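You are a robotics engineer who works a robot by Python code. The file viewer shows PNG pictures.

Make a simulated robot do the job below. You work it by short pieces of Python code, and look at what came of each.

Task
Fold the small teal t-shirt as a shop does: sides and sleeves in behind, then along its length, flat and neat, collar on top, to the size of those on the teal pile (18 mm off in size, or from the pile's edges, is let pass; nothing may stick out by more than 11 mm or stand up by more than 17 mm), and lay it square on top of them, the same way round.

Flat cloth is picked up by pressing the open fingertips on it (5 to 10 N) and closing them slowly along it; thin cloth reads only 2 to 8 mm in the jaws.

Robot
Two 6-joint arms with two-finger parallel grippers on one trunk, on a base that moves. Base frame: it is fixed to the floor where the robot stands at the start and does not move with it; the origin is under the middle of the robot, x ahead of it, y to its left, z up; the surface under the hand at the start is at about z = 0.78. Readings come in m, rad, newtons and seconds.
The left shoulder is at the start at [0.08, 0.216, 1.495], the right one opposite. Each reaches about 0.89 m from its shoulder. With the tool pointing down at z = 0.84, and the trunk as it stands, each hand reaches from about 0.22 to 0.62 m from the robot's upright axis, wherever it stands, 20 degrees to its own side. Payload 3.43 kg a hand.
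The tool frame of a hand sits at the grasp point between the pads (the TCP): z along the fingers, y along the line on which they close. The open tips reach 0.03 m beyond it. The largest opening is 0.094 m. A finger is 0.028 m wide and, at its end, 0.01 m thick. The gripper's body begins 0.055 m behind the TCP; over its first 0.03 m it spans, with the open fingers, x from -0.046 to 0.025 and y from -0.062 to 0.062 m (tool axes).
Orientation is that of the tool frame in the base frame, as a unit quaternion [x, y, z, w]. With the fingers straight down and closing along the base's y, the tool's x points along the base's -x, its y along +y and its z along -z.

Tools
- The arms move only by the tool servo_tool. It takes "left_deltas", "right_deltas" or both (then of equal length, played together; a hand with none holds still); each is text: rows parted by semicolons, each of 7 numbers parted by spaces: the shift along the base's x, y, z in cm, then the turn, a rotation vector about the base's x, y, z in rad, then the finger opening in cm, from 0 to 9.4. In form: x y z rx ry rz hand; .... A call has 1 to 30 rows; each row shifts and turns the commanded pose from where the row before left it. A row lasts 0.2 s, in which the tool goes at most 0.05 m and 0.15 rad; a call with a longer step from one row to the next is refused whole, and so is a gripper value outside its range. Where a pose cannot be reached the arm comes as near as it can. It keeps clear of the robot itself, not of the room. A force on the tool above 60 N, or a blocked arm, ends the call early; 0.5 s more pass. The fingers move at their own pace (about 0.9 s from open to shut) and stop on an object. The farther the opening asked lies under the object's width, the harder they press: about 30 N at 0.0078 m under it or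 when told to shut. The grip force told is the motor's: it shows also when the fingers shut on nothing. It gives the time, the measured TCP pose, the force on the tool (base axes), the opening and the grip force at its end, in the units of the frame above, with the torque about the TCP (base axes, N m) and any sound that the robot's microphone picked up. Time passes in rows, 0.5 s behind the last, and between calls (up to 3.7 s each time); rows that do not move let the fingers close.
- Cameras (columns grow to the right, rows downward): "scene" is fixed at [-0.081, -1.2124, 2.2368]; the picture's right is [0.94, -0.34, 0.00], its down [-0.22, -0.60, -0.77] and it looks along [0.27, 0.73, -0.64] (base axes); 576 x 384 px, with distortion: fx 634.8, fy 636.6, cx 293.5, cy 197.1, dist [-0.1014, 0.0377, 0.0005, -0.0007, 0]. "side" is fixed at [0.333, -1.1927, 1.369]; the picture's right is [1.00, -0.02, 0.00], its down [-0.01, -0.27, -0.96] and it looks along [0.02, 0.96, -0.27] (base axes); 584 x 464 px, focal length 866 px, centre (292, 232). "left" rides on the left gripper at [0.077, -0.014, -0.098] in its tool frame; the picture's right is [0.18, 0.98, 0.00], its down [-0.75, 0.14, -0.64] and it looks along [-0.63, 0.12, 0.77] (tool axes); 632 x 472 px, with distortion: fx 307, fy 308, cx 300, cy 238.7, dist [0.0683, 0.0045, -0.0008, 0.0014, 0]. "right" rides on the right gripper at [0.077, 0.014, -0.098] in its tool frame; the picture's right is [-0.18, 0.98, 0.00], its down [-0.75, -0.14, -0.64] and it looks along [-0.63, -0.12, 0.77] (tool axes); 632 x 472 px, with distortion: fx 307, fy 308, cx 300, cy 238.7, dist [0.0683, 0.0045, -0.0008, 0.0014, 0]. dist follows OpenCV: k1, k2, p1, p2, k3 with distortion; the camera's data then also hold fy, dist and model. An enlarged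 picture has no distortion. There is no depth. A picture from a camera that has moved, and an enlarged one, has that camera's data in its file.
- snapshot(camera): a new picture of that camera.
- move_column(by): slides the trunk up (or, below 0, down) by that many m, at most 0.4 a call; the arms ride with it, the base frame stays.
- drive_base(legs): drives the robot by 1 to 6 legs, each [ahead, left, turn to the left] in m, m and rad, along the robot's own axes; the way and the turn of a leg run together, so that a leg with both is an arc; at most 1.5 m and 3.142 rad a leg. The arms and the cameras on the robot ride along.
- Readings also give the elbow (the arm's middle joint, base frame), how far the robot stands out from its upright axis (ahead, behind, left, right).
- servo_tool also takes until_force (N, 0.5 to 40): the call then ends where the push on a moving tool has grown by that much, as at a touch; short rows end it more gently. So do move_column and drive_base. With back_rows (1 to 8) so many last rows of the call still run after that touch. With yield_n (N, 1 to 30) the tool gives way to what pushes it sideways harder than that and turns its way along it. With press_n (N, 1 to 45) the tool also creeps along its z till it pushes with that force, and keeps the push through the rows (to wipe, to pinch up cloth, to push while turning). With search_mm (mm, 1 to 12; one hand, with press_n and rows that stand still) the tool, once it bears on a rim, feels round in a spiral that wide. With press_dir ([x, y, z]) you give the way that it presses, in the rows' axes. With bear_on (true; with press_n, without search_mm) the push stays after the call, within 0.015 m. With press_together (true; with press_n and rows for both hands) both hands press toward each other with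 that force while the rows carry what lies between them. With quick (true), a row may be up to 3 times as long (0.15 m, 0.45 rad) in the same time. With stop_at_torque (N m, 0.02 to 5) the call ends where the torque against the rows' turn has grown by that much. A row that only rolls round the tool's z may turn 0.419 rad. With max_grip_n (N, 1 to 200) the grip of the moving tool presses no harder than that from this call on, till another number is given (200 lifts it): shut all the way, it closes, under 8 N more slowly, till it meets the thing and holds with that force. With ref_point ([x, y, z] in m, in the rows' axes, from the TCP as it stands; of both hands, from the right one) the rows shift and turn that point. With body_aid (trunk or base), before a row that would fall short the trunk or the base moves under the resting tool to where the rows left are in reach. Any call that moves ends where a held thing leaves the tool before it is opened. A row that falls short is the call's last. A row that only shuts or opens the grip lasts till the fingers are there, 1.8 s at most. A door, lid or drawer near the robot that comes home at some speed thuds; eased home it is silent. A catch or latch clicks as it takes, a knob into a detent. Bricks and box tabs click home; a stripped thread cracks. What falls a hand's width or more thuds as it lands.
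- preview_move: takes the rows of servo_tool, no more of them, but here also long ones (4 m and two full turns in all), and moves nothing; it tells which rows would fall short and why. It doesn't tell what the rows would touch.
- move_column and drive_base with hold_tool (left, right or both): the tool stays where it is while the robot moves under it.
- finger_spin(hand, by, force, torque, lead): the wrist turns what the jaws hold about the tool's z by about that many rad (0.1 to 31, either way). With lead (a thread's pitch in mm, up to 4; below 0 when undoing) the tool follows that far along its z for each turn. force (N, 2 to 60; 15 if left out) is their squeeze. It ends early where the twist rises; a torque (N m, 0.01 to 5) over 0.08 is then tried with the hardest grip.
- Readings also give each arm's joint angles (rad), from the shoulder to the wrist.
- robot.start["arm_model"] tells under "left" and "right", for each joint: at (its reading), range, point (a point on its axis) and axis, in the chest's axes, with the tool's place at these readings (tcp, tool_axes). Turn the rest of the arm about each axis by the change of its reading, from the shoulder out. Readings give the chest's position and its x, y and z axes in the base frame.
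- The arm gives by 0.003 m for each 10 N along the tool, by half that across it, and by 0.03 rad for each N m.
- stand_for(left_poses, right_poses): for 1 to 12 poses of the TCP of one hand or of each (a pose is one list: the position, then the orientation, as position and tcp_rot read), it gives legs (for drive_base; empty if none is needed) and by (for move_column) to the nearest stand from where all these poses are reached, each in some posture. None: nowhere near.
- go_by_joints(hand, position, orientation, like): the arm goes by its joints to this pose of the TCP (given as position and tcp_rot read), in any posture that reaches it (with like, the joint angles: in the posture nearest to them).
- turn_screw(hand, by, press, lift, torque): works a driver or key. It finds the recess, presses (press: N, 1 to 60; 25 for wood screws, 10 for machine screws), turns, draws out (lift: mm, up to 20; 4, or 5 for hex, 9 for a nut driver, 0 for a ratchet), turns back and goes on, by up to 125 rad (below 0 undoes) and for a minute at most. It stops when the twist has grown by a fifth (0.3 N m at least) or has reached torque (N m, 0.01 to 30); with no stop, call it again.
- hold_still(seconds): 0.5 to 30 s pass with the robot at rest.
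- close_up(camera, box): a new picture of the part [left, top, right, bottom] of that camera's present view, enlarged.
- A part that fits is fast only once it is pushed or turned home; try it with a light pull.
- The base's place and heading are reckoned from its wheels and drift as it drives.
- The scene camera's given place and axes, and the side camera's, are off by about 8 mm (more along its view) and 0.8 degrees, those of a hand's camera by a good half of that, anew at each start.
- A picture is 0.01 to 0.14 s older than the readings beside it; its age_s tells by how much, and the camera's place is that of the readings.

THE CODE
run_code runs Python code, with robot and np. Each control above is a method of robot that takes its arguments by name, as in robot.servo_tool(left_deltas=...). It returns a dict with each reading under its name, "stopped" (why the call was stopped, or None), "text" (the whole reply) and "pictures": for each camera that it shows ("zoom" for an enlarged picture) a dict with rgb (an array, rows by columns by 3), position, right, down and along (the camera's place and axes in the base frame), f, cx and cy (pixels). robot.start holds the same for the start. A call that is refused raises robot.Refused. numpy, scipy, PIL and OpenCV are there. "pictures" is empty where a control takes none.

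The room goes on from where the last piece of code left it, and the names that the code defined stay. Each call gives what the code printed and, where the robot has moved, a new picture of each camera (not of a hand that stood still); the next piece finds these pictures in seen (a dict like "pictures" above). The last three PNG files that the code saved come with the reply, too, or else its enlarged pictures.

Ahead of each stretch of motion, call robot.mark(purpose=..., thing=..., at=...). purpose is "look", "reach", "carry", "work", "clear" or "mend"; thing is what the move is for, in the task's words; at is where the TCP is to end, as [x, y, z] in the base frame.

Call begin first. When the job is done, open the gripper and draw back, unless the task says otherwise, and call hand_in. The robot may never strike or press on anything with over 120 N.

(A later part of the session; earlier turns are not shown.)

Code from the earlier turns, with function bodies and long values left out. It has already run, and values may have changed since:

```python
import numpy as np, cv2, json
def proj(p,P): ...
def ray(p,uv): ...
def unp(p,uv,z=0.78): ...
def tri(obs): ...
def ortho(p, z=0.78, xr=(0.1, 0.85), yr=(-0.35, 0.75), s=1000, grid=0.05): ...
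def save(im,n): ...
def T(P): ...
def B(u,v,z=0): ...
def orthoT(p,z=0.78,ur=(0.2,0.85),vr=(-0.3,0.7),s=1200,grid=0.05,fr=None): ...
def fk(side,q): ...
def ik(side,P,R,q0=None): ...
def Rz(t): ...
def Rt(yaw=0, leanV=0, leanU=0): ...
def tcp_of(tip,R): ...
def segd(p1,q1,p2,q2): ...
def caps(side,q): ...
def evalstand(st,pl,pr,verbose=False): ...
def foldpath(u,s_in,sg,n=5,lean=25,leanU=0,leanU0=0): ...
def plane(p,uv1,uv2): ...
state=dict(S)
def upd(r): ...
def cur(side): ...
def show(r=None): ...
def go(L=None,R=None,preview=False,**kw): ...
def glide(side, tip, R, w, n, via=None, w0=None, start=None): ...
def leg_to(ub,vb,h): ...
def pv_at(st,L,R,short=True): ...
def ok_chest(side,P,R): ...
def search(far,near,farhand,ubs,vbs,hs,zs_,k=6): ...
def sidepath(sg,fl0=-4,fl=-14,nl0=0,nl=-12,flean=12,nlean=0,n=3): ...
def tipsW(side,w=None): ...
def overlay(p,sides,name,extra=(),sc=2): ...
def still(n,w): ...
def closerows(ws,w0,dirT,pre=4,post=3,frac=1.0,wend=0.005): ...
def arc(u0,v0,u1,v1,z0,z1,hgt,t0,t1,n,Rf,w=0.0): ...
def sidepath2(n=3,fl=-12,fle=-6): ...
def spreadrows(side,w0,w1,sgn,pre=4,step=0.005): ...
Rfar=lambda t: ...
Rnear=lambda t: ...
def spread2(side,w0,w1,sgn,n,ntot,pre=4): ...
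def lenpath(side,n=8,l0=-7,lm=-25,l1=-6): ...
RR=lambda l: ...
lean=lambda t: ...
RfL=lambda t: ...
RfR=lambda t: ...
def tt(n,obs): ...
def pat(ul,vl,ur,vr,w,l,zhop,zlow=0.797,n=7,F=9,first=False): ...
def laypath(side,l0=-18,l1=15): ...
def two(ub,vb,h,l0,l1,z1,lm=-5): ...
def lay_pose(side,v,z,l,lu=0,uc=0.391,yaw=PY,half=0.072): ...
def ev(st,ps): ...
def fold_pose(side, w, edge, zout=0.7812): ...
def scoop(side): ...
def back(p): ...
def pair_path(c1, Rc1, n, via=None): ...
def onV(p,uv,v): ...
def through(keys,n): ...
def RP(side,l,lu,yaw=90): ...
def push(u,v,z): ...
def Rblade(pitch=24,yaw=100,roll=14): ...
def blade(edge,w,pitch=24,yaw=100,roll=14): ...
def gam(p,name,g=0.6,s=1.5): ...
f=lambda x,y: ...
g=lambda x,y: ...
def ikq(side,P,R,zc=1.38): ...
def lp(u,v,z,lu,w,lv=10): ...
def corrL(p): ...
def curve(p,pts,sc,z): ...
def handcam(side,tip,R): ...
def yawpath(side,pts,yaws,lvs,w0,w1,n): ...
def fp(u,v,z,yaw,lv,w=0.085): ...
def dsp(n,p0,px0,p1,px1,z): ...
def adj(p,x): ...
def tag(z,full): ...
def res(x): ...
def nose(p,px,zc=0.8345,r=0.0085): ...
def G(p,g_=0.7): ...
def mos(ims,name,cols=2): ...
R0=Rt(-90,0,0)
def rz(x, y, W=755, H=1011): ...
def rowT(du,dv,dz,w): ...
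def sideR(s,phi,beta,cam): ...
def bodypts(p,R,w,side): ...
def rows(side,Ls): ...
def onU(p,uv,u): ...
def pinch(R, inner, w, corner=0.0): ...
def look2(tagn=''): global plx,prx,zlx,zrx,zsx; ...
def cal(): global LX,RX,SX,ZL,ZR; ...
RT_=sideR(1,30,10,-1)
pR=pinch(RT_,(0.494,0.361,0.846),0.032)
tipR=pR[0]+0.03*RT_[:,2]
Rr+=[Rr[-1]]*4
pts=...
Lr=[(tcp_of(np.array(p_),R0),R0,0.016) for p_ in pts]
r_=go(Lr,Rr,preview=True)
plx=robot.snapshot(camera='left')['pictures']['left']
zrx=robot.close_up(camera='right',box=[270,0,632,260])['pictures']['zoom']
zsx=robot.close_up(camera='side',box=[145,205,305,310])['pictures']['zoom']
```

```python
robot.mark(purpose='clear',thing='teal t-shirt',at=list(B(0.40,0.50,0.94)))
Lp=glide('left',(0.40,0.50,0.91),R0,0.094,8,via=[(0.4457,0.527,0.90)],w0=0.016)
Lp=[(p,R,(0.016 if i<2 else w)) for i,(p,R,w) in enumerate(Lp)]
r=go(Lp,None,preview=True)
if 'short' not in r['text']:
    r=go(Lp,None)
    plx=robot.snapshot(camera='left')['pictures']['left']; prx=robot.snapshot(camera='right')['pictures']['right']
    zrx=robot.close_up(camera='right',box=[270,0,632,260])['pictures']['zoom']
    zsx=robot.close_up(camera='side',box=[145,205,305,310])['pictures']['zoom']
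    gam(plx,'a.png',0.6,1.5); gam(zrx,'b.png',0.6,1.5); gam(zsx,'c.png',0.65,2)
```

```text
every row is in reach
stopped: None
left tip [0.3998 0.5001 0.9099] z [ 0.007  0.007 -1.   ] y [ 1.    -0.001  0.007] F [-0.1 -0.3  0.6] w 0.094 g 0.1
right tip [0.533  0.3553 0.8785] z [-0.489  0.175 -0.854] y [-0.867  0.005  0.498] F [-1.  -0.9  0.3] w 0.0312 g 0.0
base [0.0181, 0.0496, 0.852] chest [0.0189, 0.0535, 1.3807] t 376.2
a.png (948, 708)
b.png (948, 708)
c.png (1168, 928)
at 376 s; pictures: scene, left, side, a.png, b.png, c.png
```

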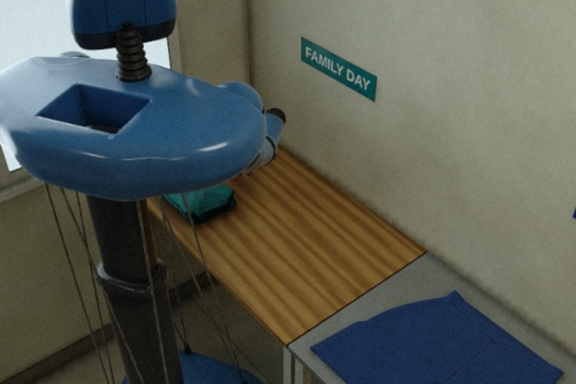

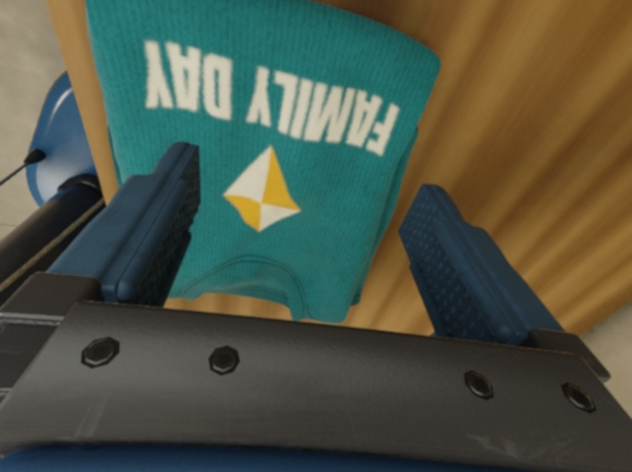

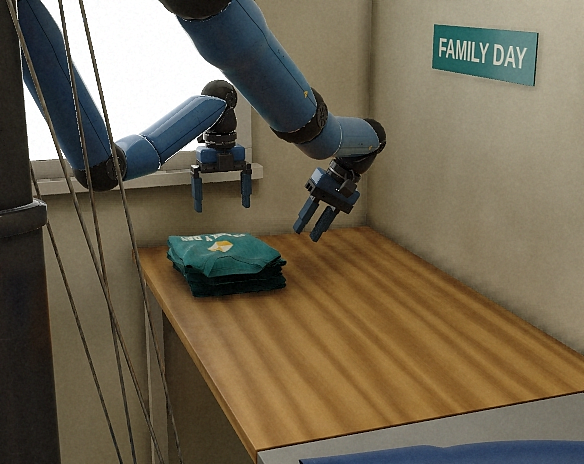

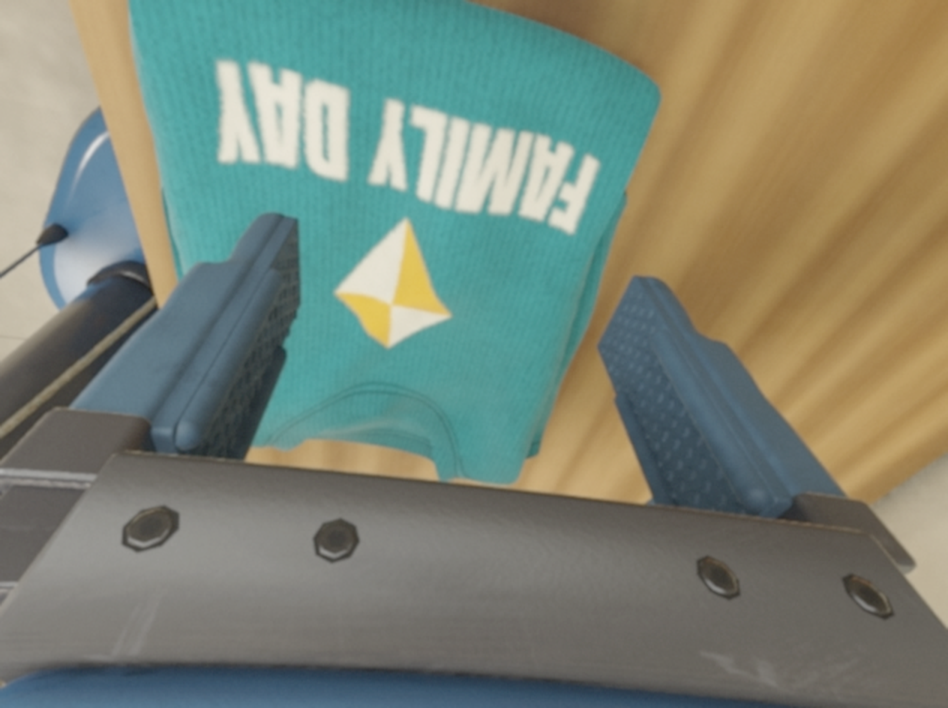

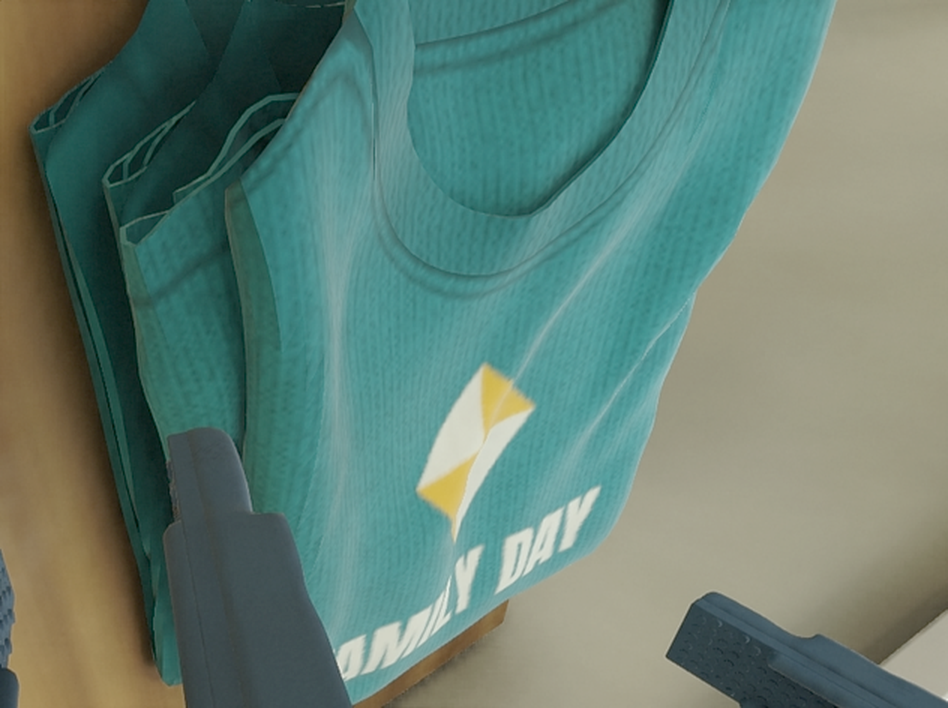

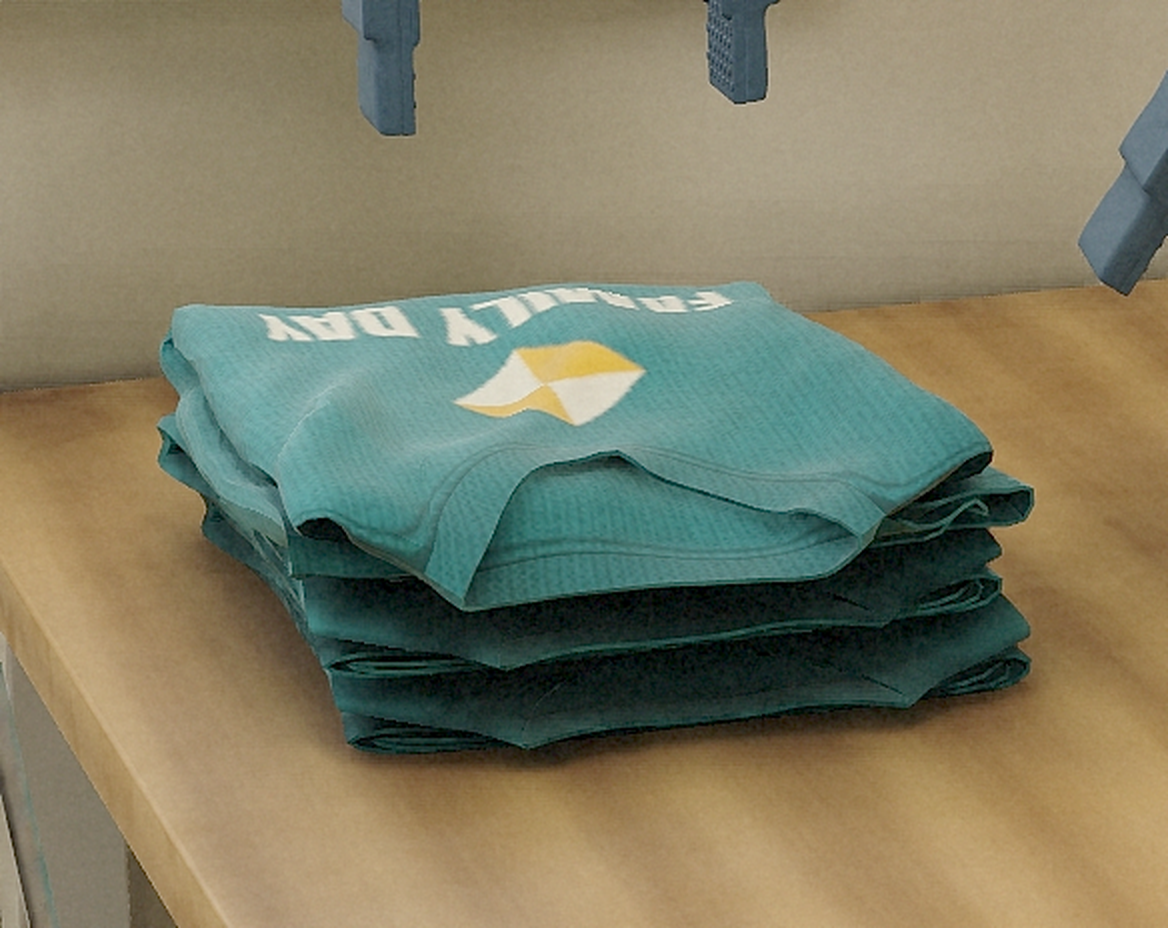

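```python
zlx=robot.close_up(camera='left',box=[150,130,450,354])['pictures']['zoom']
cal()
S=lambda x,y:(SX,g(x,y)); L_=lambda x,y:(LX,f(x,y)); Rr=lambda x,y:(ZR,f(x,y))
tt('diamond centre',[S(546,386),L_(391,303),Rr(485,440)])
tt('diamond far',[S(644,369),L_(452,315),Rr(418,492)])
tt('diamond near',[S(455,402),L_(335,293)])
tt('diamond top(-V)',[S(583,425),L_(388,348),Rr(486,364)])
tt('far shoulder',[S(990,455),Rr(228,190)])
tt('far hem corner',[S(1031,490),Rr(122,228)])
tt('far hem corner low',[S(1028,519),Rr(130,245)])
tt('collar front mid',[S(615,453),Rr(530,214)])
tt('pile far shoulder up',[S(1000,578),Rr(103,178)])
tt('pile far shoulder low',[S(1029,656),Rr(33,127)])
gam(zlx,'a.png',0.6,1.5)
print(zlx['rgb'].shape, zrx['rgb'].shape, zsx['rgb'].shape)
```

```text
diamond centre [0.3797 0.4451 0.8442] [0.0014 0.0015 0.0018]
diamond far [0.4096 0.4458 0.8464] [0.0008 0.0006 0.0008]
diamond near [0.3538 0.4469 0.8429] [0.0003 0.0003]
diamond top(-V) [0.3819 0.4159 0.8415] [0.0015 0.0013 0.0007]
far shoulder [0.4751 0.327  0.849 ] [0.0012 0.0012]
far hem corner [0.49   0.3326 0.8349] [0.0024 0.0024]
far hem corner low [0.488  0.338  0.8274] [0.0012 0.0012]
collar front mid [0.3805 0.3705 0.8467] [0.0012 0.0012]
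pile far shoulder up [0.48   0.3322 0.8111] [0.0016 0.0016]
pile far shoulder low [0.4851 0.3237 0.7909] [0.001 0.001]
a.png (948, 708)
(472, 632, 3) (472, 632, 3) (464, 584, 3)
at 376 s; pictures: a.png
```

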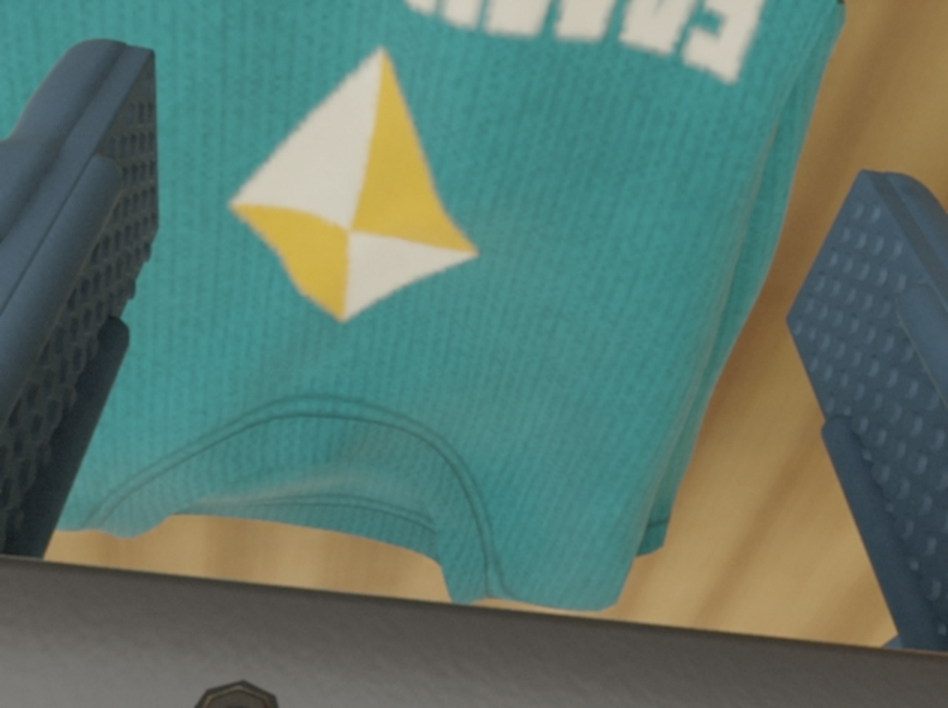

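```python
Z=lambda x,y:(ZL,f(x,y))
tt('far tip',[S(866,538),Z(480,598)])
tt('far tip inner',[S(820,514),Z(452,600)])
tt('near tip',[S(468,608),Z(130,537)])
tt('far shoulder',[S(990,455),Z(617,603)])
tt('far hem',[S(1031,490),Z(662,548)])
for nm,uv,z in [('near tip',(468,608),0.828),('back neck far',(825,574),0.83),('near sh',(298,523),0.843),('near hem',(293,573),0.827)]:
    print(nm,T(unp(SX,g(*uv),z)).round(4))
print('fold from left cam')
for uv in [(478,3),(540,25),(600,50),(645,72),(660,95)]:
    print(uv,[T(unp(LX,f(*uv),z)).round(4) for z in (0.835,0.845)])
print('far edge')
for uv in [(655,120),(640,160),(627,192),(612,250),(595,300),(560,390),(540,452)]:
    print(uv,[T(unp(LX,f(*uv),z)).round(4) for z in (0.83,0.845)])
print('near edge')
for uv in [(130,5),(140,80),(155,150),(165,195),(172,240),(178,275)]:
    print(uv,[T(unp(LX,f(*uv),z)).round(4) for z in (0.83,0.845)])
zsc=robot.close_up(camera='scene',box=[150,165,246,235])['pictures']['zoom']
gam(zsc,'a.png',0.6,1.5)
z2=robot.close_up(camera='left',box=[60,0,460,298])['pictures']['zoom']; gam(z2,'b.png',0.6,1.5)
```

```text
far tip [0.4339 0.3082 0.8374] [0.0017 0.0017]
far tip inner [0.4234 0.3144 0.8436] [0.0021 0.0021]
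near tip [0.3225 0.3097 0.8294] [0.0003 0.0003]
far shoulder [0.4745 0.3279 0.8497] [0. 0.]
far hem [0.4891 0.3374 0.8347] [0.0008 0.0008]
near tip [0.3231 0.3136 0.828 ]
back neck far [0.4188 0.3024 0.83  ]
near sh [0.2872 0.3546 0.843 ]
near hem [0.2866 0.3605 0.827 ]
fold from left cam
(478, 3) [array([0.3974, 0.5612, 0.835 ]), array([0.3967, 0.5616, 0.845 ])]
(540, 25) [array([0.4193, 0.5593, 0.835 ]), array([0.4175, 0.5598, 0.845 ])]
(600, 50) [array([0.4421, 0.5561, 0.835 ]), array([0.4391, 0.5568, 0.845 ])]
(645, 72) [array([0.4605, 0.5525, 0.835 ]), array([0.4566, 0.5534, 0.845 ])]
(660, 95) [array([0.4692, 0.5468, 0.835 ]), array([0.4648, 0.548 , 0.845 ])]
far edge
(655, 120) [array([0.4736, 0.5382, 0.83  ]), array([0.4669, 0.5405, 0.845 ])]
(640, 160) [array([0.4745, 0.5236, 0.83  ]), array([0.4678, 0.5271, 0.845 ])]
(627, 192) [array([0.475 , 0.5106, 0.83  ]), array([0.4682, 0.5151, 0.845 ])]
(612, 250) [array([0.4797, 0.4842, 0.83  ]), array([0.4726, 0.4906, 0.845 ])]
(595, 300) [array([0.4824, 0.4567, 0.83  ]), array([0.475 , 0.4651, 0.845 ])]
(560, 390) [array([0.4856, 0.3931, 0.83  ]), array([0.478 , 0.4063, 0.845 ])]
(540, 452) [array([0.491 , 0.3354, 0.83  ]), array([0.483 , 0.3529, 0.845 ])]
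near edge
(130, 5) [array([0.2844, 0.5376, 0.83  ]), array([0.2919, 0.54  , 0.845 ])]
(140, 80) [array([0.2817, 0.5161, 0.83  ]), array([0.2893, 0.5201, 0.845 ])]
(155, 150) [array([0.2809, 0.4923, 0.83  ]), array([0.2886, 0.4981, 0.845 ])]
(165, 195) [array([0.2807, 0.4743, 0.83  ]), array([0.2884, 0.4815, 0.845 ])]
(172, 240) [array([0.2792, 0.4535, 0.83  ]), array([0.287 , 0.4622, 0.845 ])]
(178, 275) [array([0.2782, 0.4353, 0.83  ]), array([0.2861, 0.4453, 0.845 ])]
a.png (864, 576)
b.png (948, 708)
at 376 s; pictures: a.png, b.png
```

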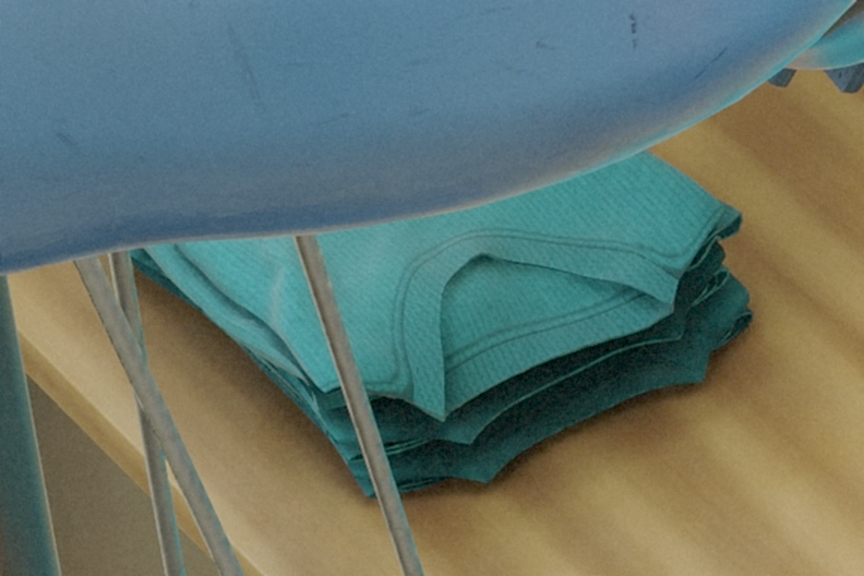

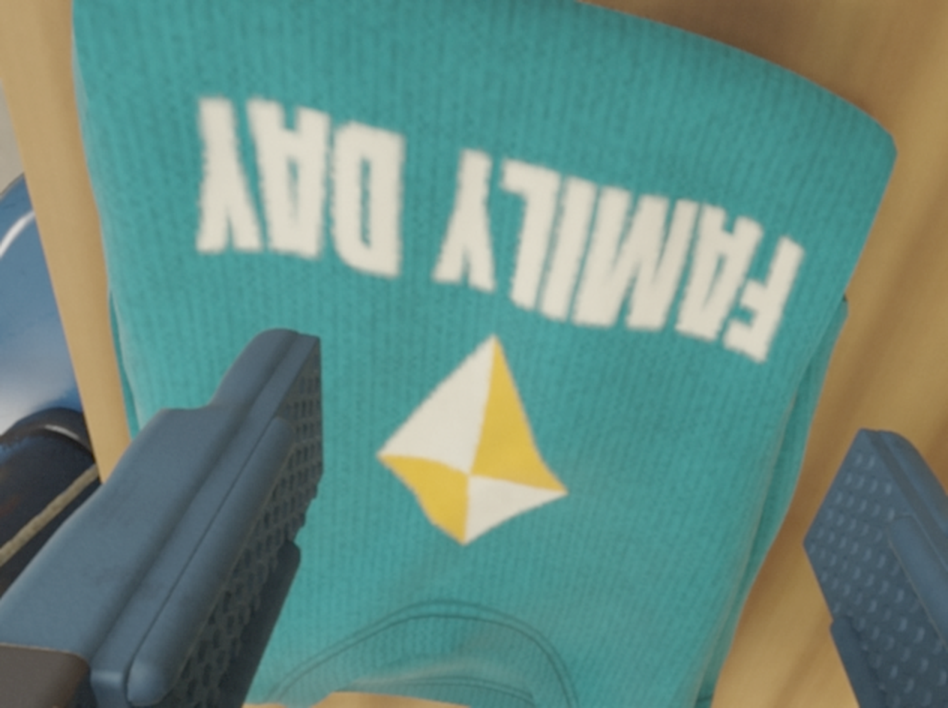

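```python
def edgeP(R,edge,w):
    up=R[:,1]*np.sign(R[2,1])
    tip=np.array(edge,float)+up*(w/2+0.01)
    return tip
print(state['right_joint angles'])
for psi in (0,-10,-20,10):
    R=Rz(np.radians(psi))@sideR(1,30,0,-1)
    tip=edgeP(R,(0.452,0.365,0.837),0.031)
    print(psi,tip.round(4),R[:,2].round(2),ikq('right',tcp_of(tip,R),R))
am=robot.start['arm_model']['right']
print(am if not isinstance(am,dict) else {k:(v if k!='joints' else [j['range'] for j in v]) for k,v in am.items()})
```

```text
[-0.234, 0.836, 0.0, 0.579, 0.487, -1.669, -0.771]
0 [0.4299 0.365  0.8498] [-0.5   0.   -0.87] (array([-0.42,  0.71,  0.  ,  0.74,  0.43, -1.76, -0.61]), 0.0)
-10 [0.4303 0.3688 0.8498] [-0.49  0.09 -0.87] (array([-0.41,  0.64,  0.  ,  0.87,  0.47, -1.74, -0.44]), 0.0)
-20 [0.4312 0.3726 0.8498] [-0.47  0.17 -0.87] (array([-0.39,  0.57,  0.  ,  0.98,  0.5 , -1.7 , -0.27]), 0.0)
10 [0.4303 0.3612 0.8498] [-0.49 -0.09 -0.87] (array([-0.44,  0.78,  0.  ,  0.6 ,  0.37, -1.75, -0.78]), 0.0)
{'at': [-0.55938, 0.60057, 0.0, 1.39103, 0.00017, -1.98968, 0.5592], 'range': [[-0.99, 1.8675], [-1.15192, 2.16421], [0.0, 0.0], [0.03491, 2.56563], [-2.86234, 2.86234], [-2.00713, 2.00713], [-3.00197, 3.00197]], 'point': [[0.0797, -0.2158, 0.1021], [0.0797, -0.2158, 0.0002], [0.1318, -0.1832, -0.0895], [0.2792, -0.0909, -0.2779], [0.3707, -0.0336, -0.2701], [0.5377, 0.071, -0.1819], [0.5378, 0.0711, -0.2519]], 'axis': [[0.0002, 0.0001, -1.0], [0.5306, -0.8476, 0.0], [0.0, 0.0, 0.0], [0.5306, -0.8476, 0.0], [0.7736, 0.4843, 0.4086], [0.5307, -0.8475, -0.0002], [0.0017, 0.0013, -1.0]], 'slides': [False, False, False, False, False, False, False], 'tcp': [0.5381, 0.0712, -0.3869], 'tool_axes': [[-1.0, -0.0003, -0.0017], [-0.0003, 1.0, 0.0013], [0.0017, 0.0013, -1.0]]}
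at 376 s; pictures: none, as the robot has not moved
```

```python
RD=sideR(1,30,0,-1); w_=0.031
t0=edgeP(RD,(0.450,0.366,0.837),w_); t1=edgeP(RD,(0.462,0.367,0.837),w_)
robot.mark(purpose='mend',thing='teal t-shirt',at=list(B(*tcp_of(t1,RD))))
Rp=glide('right',t0,RD,w_,8,via=[(t0[0]+0.005,t0[1],0.895),(t0[0],t0[1],0.875)],w0=w_)
for k in (0.25,0.5,0.75,1): Rp.append((tcp_of(t0+(t1-t0)*k,RD),RD,w_))
r=go(None,Rp,preview=True)
def look3(rbox=[200,40,460,234]):
    global plx,prx,zlx,zrx,zsx
    plx=robot.snapshot(camera='left')['pictures']['left']; prx=robot.snapshot(camera='right')['pictures']['right']
    zlx=robot.close_up(camera='left',box=[60,0,510,336])['pictures']['zoom']
    zrx=robot.close_up(camera='right',box=rbox)['pictures']['zoom']
    zsx=robot.close_up(camera='side',box=[145,205,305,310])['pictures']['zoom']
    gam(zlx,'a.png',0.6,1.5); gam(zrx,'b.png',0.6,1.5); gam(zsx,'c.png',0.65,2); cal()
if 'short' not in r['text']:
    r=go(None,Rp); look3([140,0,540,298])
```

```text
every row is in reach
stopped: None
left tip [0.4002 0.5002 0.9097] z [ 0.005  0.006 -1.   ] y [ 1.    -0.001  0.005] F [-1.3 -0.1  0.3] w 0.094 g 0.1
right tip [0.4408 0.3675 0.8501] z [-0.502  0.002 -0.865] y [-0.865 -0.004  0.502] F [-0.7 -2.   0.2] w 0.0308 g 0.0
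base [0.0181, 0.0496, 0.852] chest [0.019, 0.0538, 1.3807] t 378.8
a.png (948, 708)
b.png (948, 708)
c.png (1168, 928)
at 379 s; pictures: scene, right, side, a.png, b.png, c.png
```

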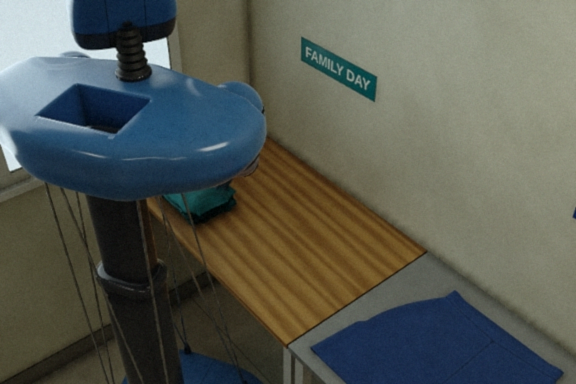

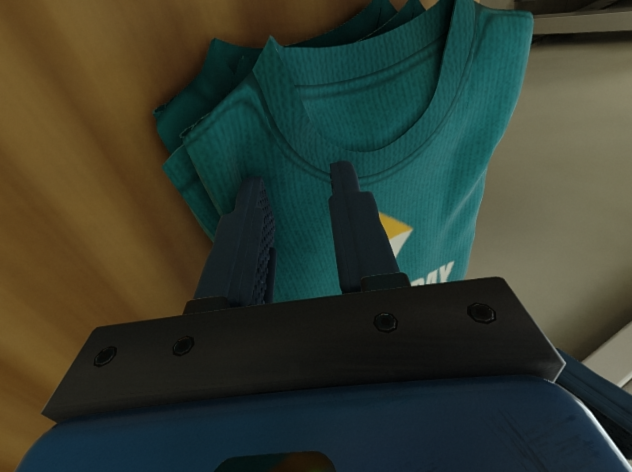

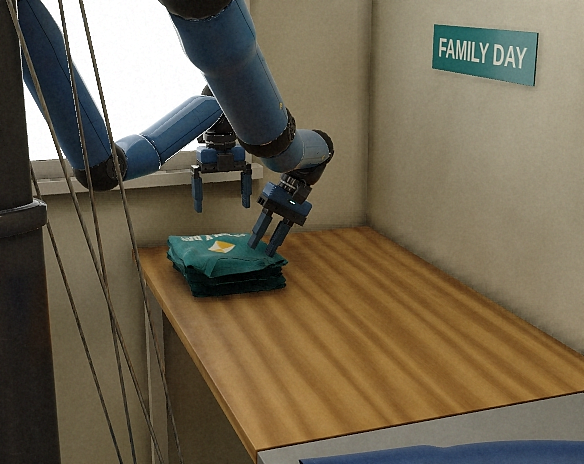

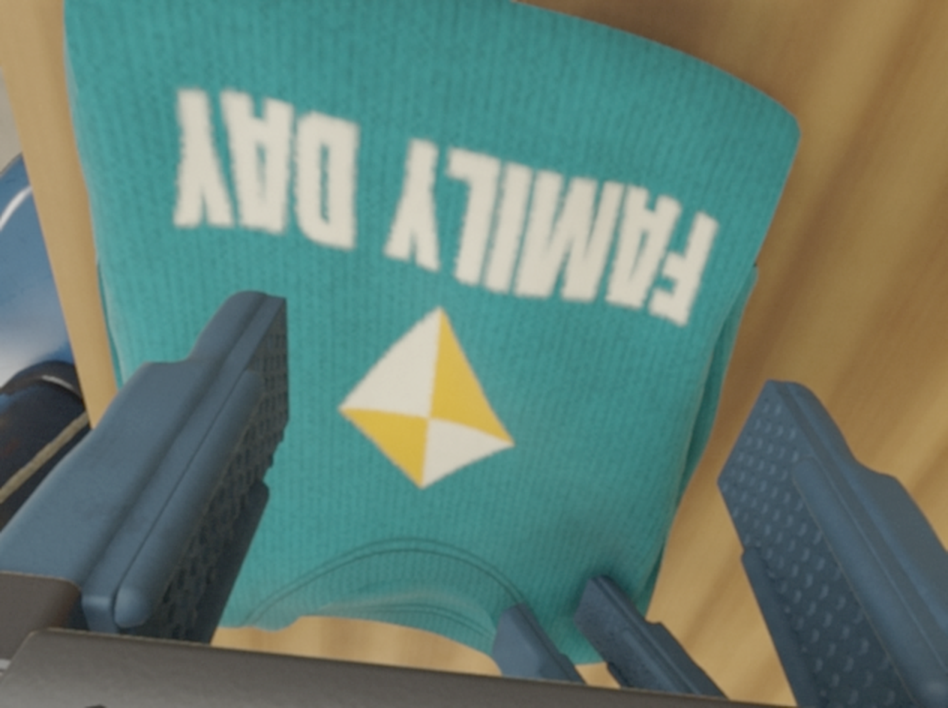

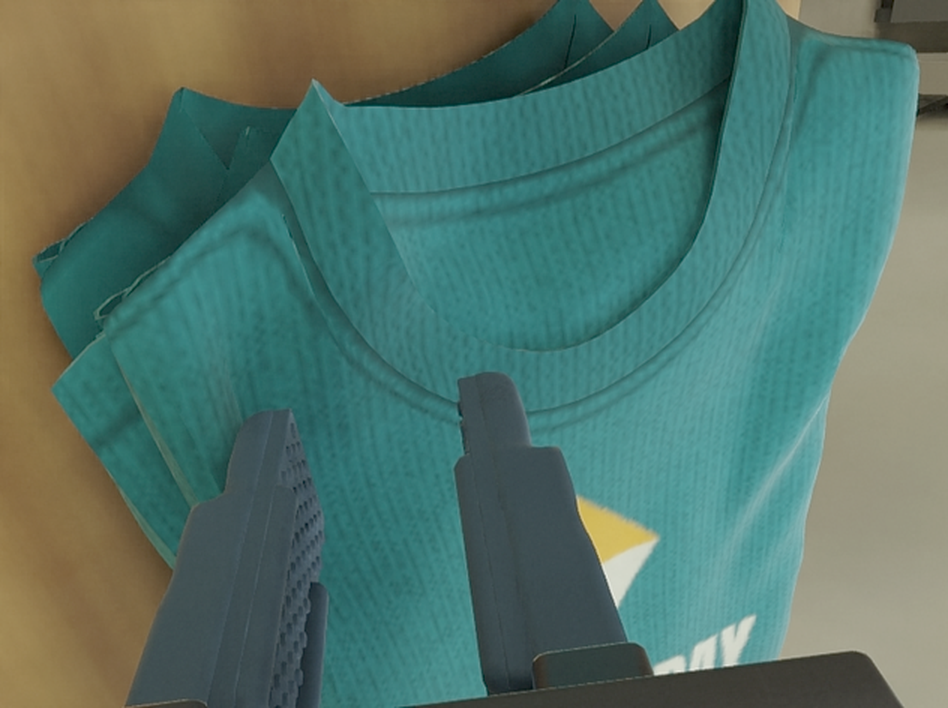

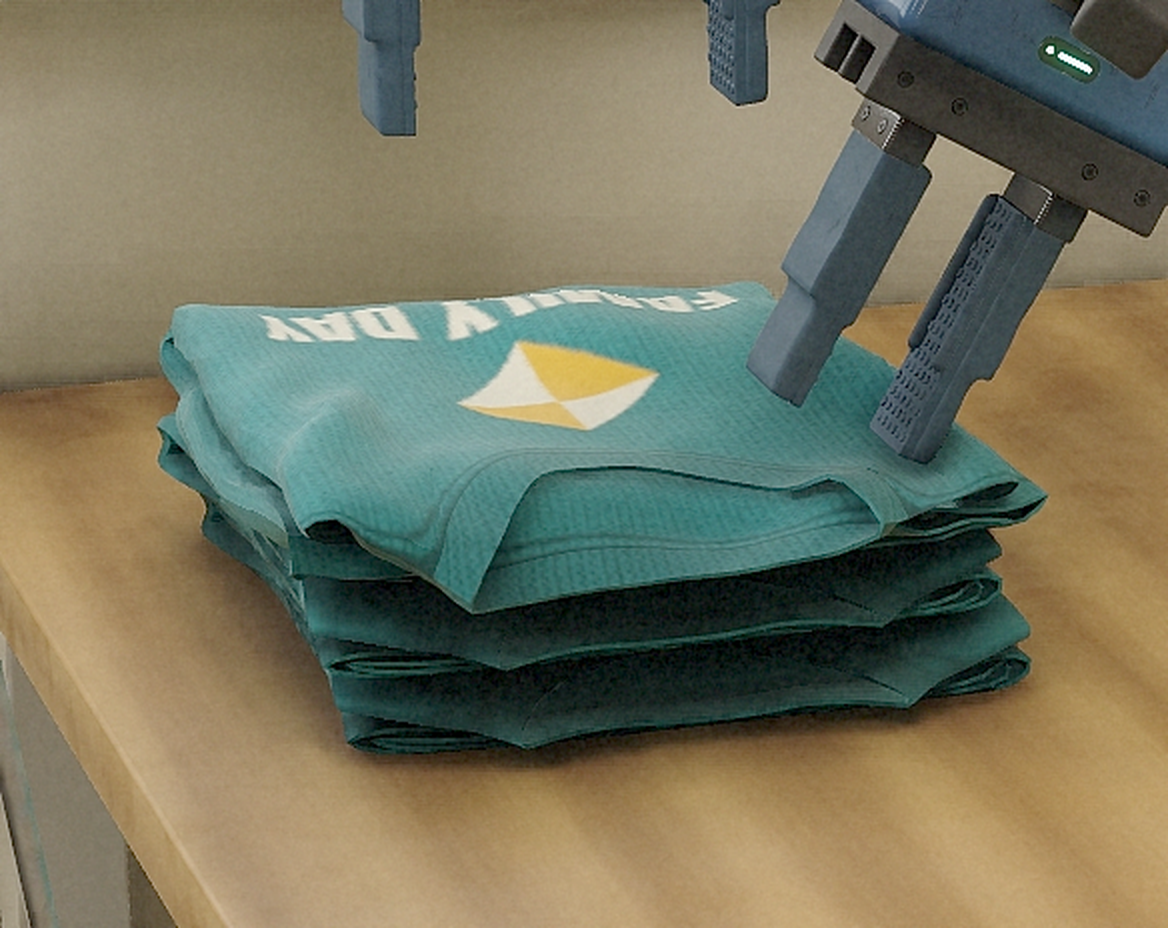

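```python
t2=t1+np.array([0.012,0,0.032])
robot.mark(purpose='clear',thing='teal t-shirt',at=list(B(*tcp_of(t2,RD))))
Rp=glide('right',t2,RD,w_,4,via=[t1+np.array([0,0,0.02])],w0=w_)
r=go(None,Rp); look3([140,0,540,298])
```

```text
stopped: None
left tip [0.4003 0.5002 0.9096] z [ 0.005  0.006 -1.   ] y [ 1.    -0.001  0.005] F [-1.  -0.3  0.4] w 0.094 g 0.1
right tip [0.4518 0.3665 0.8817] z [-0.502  0.002 -0.865] y [-0.865 -0.004  0.502] F [-1.1 -1.6 -1.2] w 0.0312 g 0.1
base [0.0181, 0.0496, 0.852] chest [0.0191, 0.0538, 1.3807] t 380.0
a.png (948, 708)
b.png (948, 708)
c.png (1168, 928)
at 380 s; pictures: scene, right, side, a.png, b.png, c.png
```

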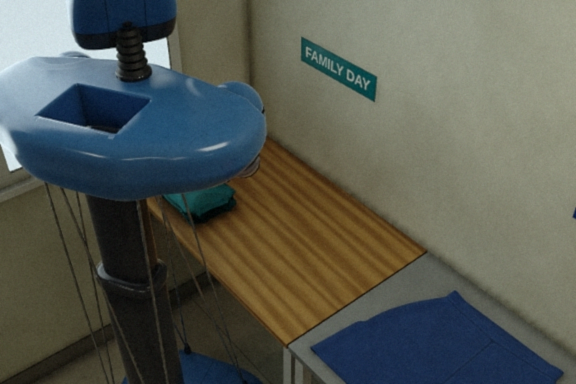

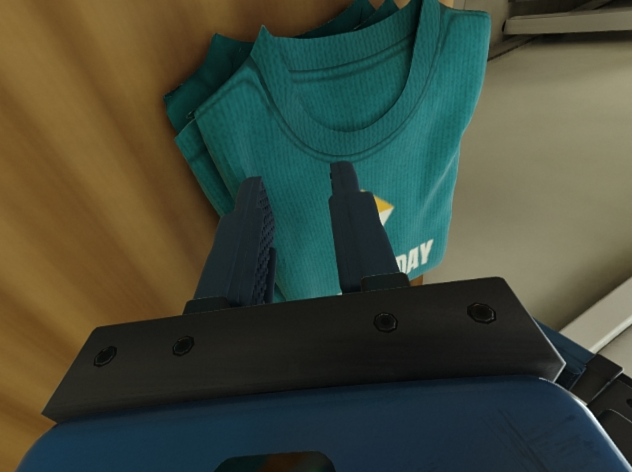

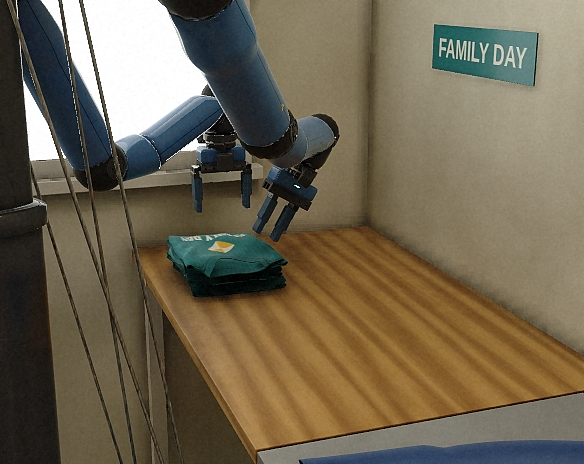

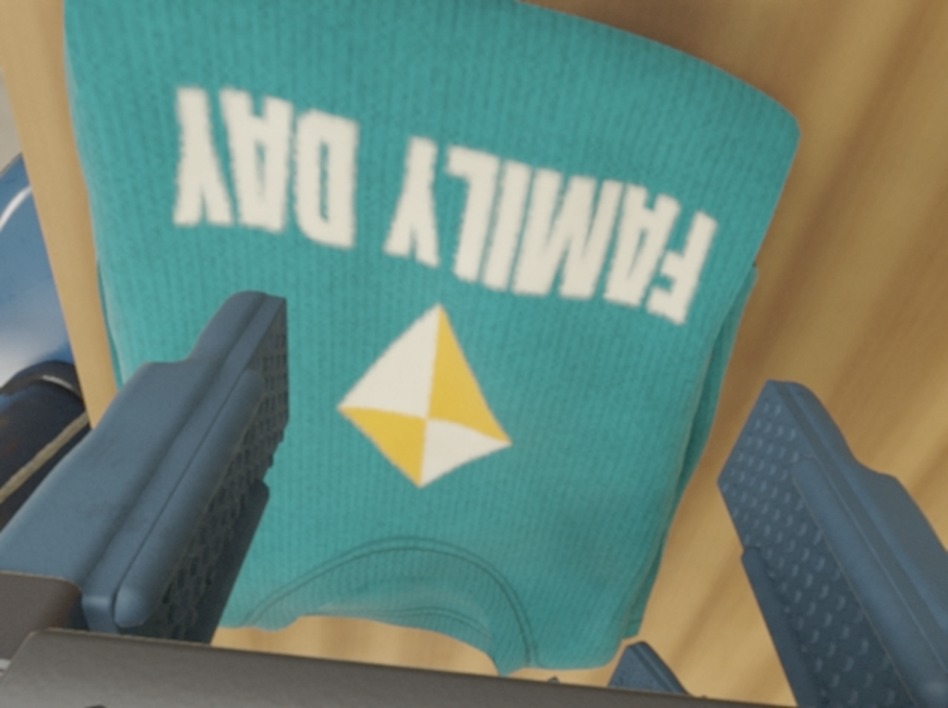

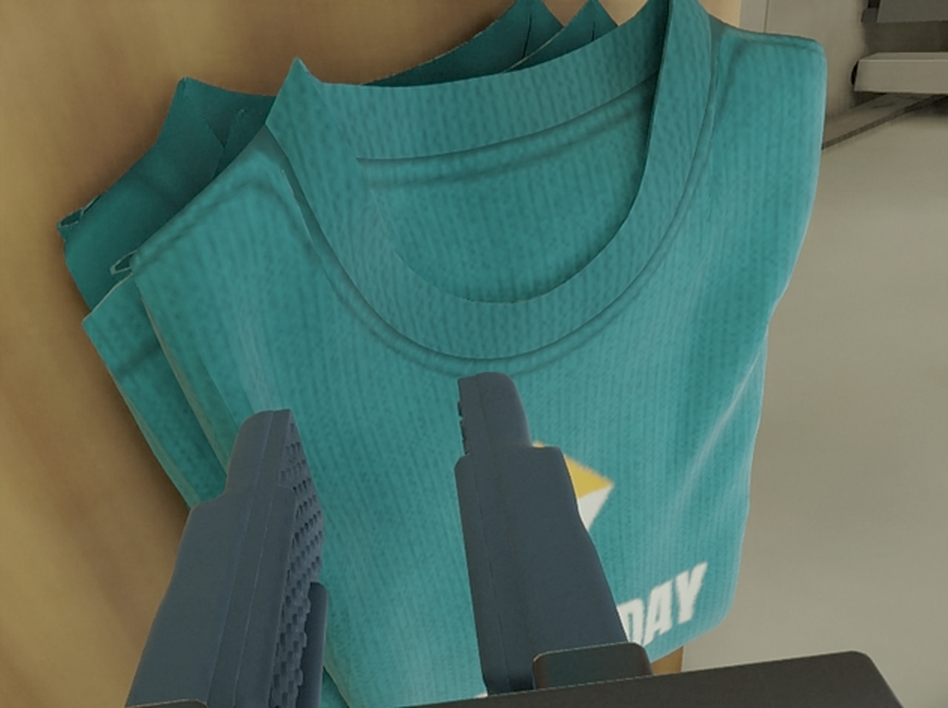

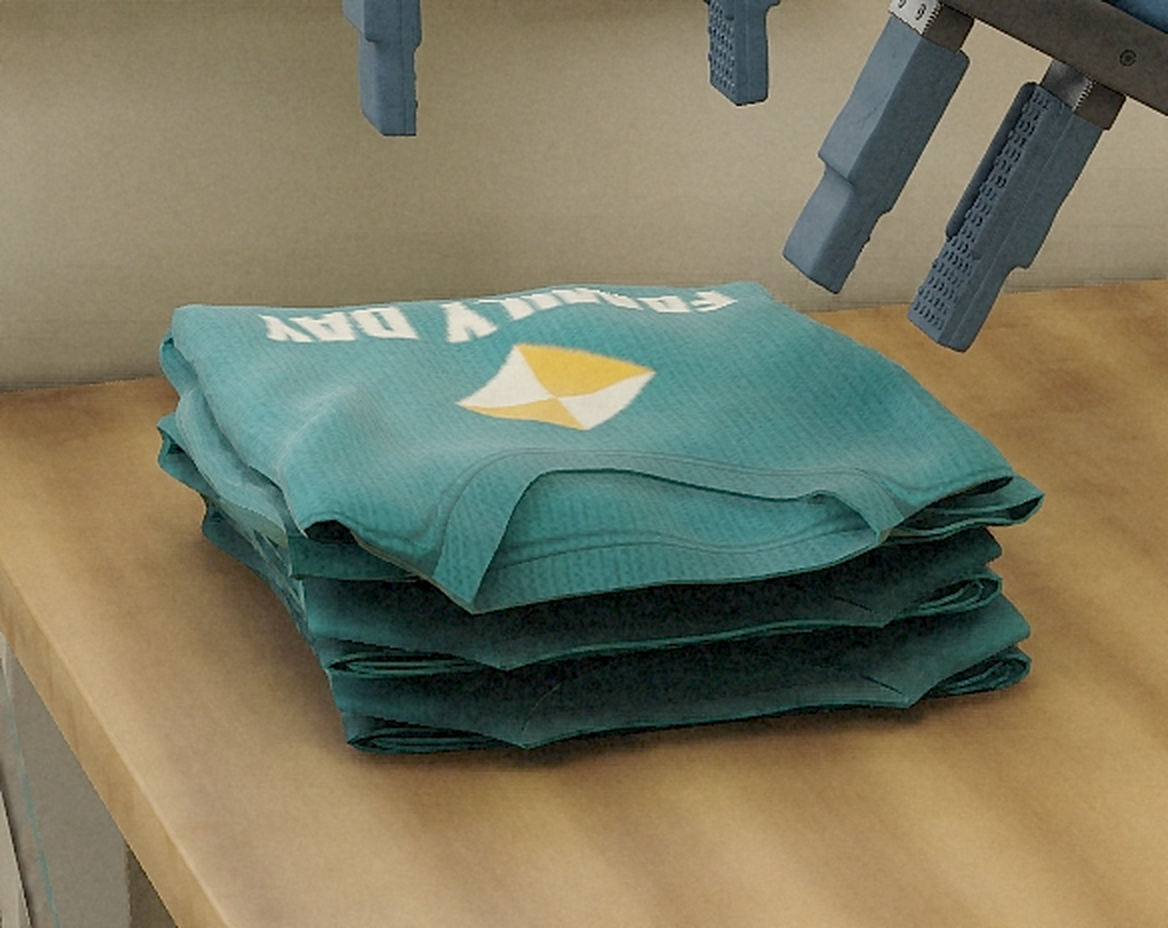

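```python
S=lambda x,y:(SX,g(x,y)); Z=lambda x,y:(ZL,f(x,y)); Rr=lambda x,y:(ZR,f(x,y))
tt('far shoulder',[S(1012,476),Rr(131,262)])
tt('far hem',[S(1044,497),Rr(83,320),Z(639,632)])
tt('far tip',[S(883,542),Rr(298,58),Z(505,675)])
tt('near sh',[S(302,532),Rr(824,45)])
tt('pile low far shoulder',[S(1029,656),Rr(58,226)])
tt('pile low far tip',[S(908,707),Rr(187,77)])
tt('pile up far tip',[S(885,626),Rr(235,110)])
tt('diamond c',[S(554,397),Z(428,418)])
tt('diamond far',[S(655,372),Z(512,443)])
print('near tip',T(unp(SX,g(473,613),0.828)))
print('far edge')
for uv in [(800,130),(780,195),(758,268),(735,360),(712,430),(680,500),(660,570),(639,632)]:
    print(uv,[T(unp(ZL,f(*uv),z)).round(4) for z in (0.831,0.843)])
print('far edge from right')
for uv in [(83,320),(110,375),(135,420),(165,470),(195,505)]:
    print(uv,[T(unp(ZR,f(*uv),z)).round(4) for z in (0.829,0.833)])
zsx2=robot.close_up(camera='side',box=[240,245,300,293])['pictures']['zoom']; gam(zsx2,'a.png',0.6,1.5)
zsx3=robot.close_up(camera='side',box=[158,228,228,284])['pictures']['zoom']; gam(zsx3,'b.png',0.6,1.5)
```

```text
far shoulder [0.48   0.3243 0.8441] [0.0004 0.0004]
far hem [0.4929 0.3363 0.8314] [0.0016 0.0015 0.0015]
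far tip [0.4346 0.3015 0.8371] [0.0006 0.0016 0.0015]
near sh [0.2835 0.3313 0.8475] [0.0008 0.0008]
pile low far shoulder [0.4848 0.3242 0.7913] [0.0004 0.0004]
pile low far tip [0.442  0.3027 0.7891] [0. 0.]
pile up far tip [0.4388 0.3099 0.8101] [0.0008 0.0008]
diamond c [0.3832 0.446  0.8416] [0.0002 0.0002]
diamond far [0.4124 0.444  0.8465] [0.0002 0.0002]
near tip [0.3234 0.3093 0.828 ]
far edge
(800, 130) [array([0.4716, 0.5465, 0.831 ]), array([0.4664, 0.5479, 0.843 ])]
(780, 195) [array([0.4735, 0.5302, 0.831 ]), array([0.4682, 0.5326, 0.843 ])]
(758, 268) [array([0.4761, 0.5094, 0.831 ]), array([0.4706, 0.5131, 0.843 ])]
(735, 360) [array([0.4814, 0.479 , 0.831 ]), array([0.4756, 0.4844, 0.843 ])]
(712, 430) [array([0.4842, 0.4512, 0.831 ]), array([0.4782, 0.4583, 0.843 ])]
(680, 500) [array([0.484, 0.418, 0.831]), array([0.4781, 0.4271, 0.843 ])]
(660, 570) [array([0.4889, 0.3794, 0.831 ]), array([0.4827, 0.3908, 0.843 ])]
(639, 632) [array([0.4926, 0.3382, 0.831 ]), array([0.4861, 0.3521, 0.843 ])]
far edge from right
(83, 320) [array([0.4922, 0.3355, 0.829 ]), array([0.4925, 0.3344, 0.833 ])]
(110, 375) [array([0.4919, 0.3487, 0.829 ]), array([0.4922, 0.3472, 0.833 ])]
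(135, 420) [array([0.491 , 0.3608, 0.829 ]), array([0.4914, 0.3591, 0.833 ])]
(165, 470) [array([0.4895, 0.3759, 0.829 ]), array([0.4898, 0.3738, 0.833 ])]
(195, 505) [array([0.4861, 0.3887, 0.829 ]), array([0.4866, 0.3863, 0.833 ])]
a.png (876, 696)
b.png (876, 696)
at 380 s; pictures: a.png, b.png
```

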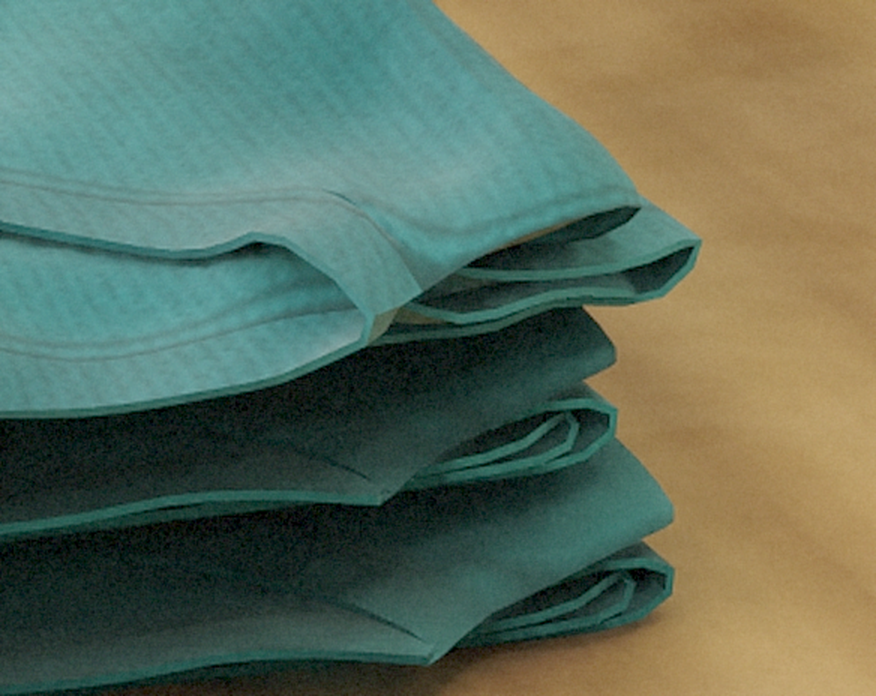

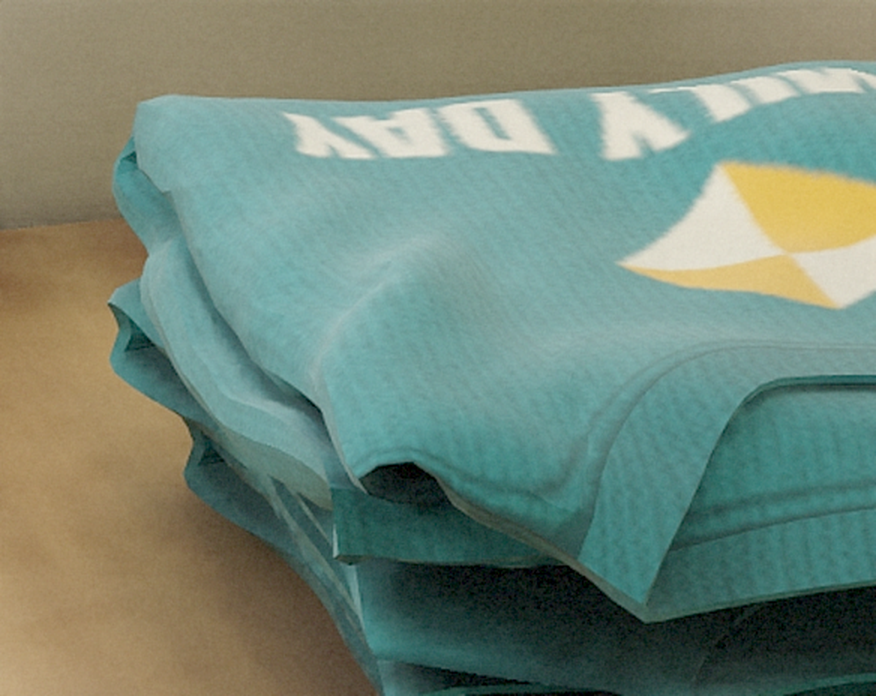

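```python
e0=np.array([0.494,0.361,0.8275]); e1=np.array([0.478,0.361,0.8278]); e2=np.array([0.467,0.361,0.8287])
t0=edgeP(RD,e0,w_)
robot.mark(purpose='mend',thing='teal t-shirt',at=list(B(*tcp_of(edgeP(RD,e2,w_),RD))))
Rp=glide('right',t0,RD,w_,6,via=[(t0[0]+0.006,t0[1],0.878),(t0[0]+0.004,t0[1],0.858)],w0=w_)
for k in (0.25,0.5,0.75,1): Rp.append((tcp_of(edgeP(RD,e0+(e1-e0)*k,w_),RD),RD,w_))
for k in (0.33,0.67,1): Rp.append((tcp_of(edgeP(RD,e1+(e2-e1)*k,w_),RD),RD,w_))
r=go(None,Rp,preview=True)
if 'short' not in r['text']:
    r=go(None,Rp); look3([140,0,540,298])
    zsx2=robot.close_up(camera='side',box=[230,237,300,293])['pictures']['zoom']; gam(zsx2,'a.png',0.6,1.5)
```

```text
every row is in reach
stopped: None
left tip [0.4003 0.5001 0.9097] z [ 0.005  0.006 -1.   ] y [ 1.    -0.001  0.005] F [-1.3 -1.   0.9] w 0.094 g 0.0
right tip [0.4449 0.3611 0.8414] z [-0.498 -0.008 -0.867] y [-0.867  0.005  0.498] F [-2.3 -1.7 -0.4] w 0.0312 g 0.0
base [0.0181, 0.0496, 0.852] chest [0.0191, 0.0537, 1.3799] t 383.0
a.png (948, 708)
b.png (948, 708)
c.png (1168, 928)
a.png (876, 696)
at 383 s; pictures: scene, right, side, b.png, c.png, a.png
```

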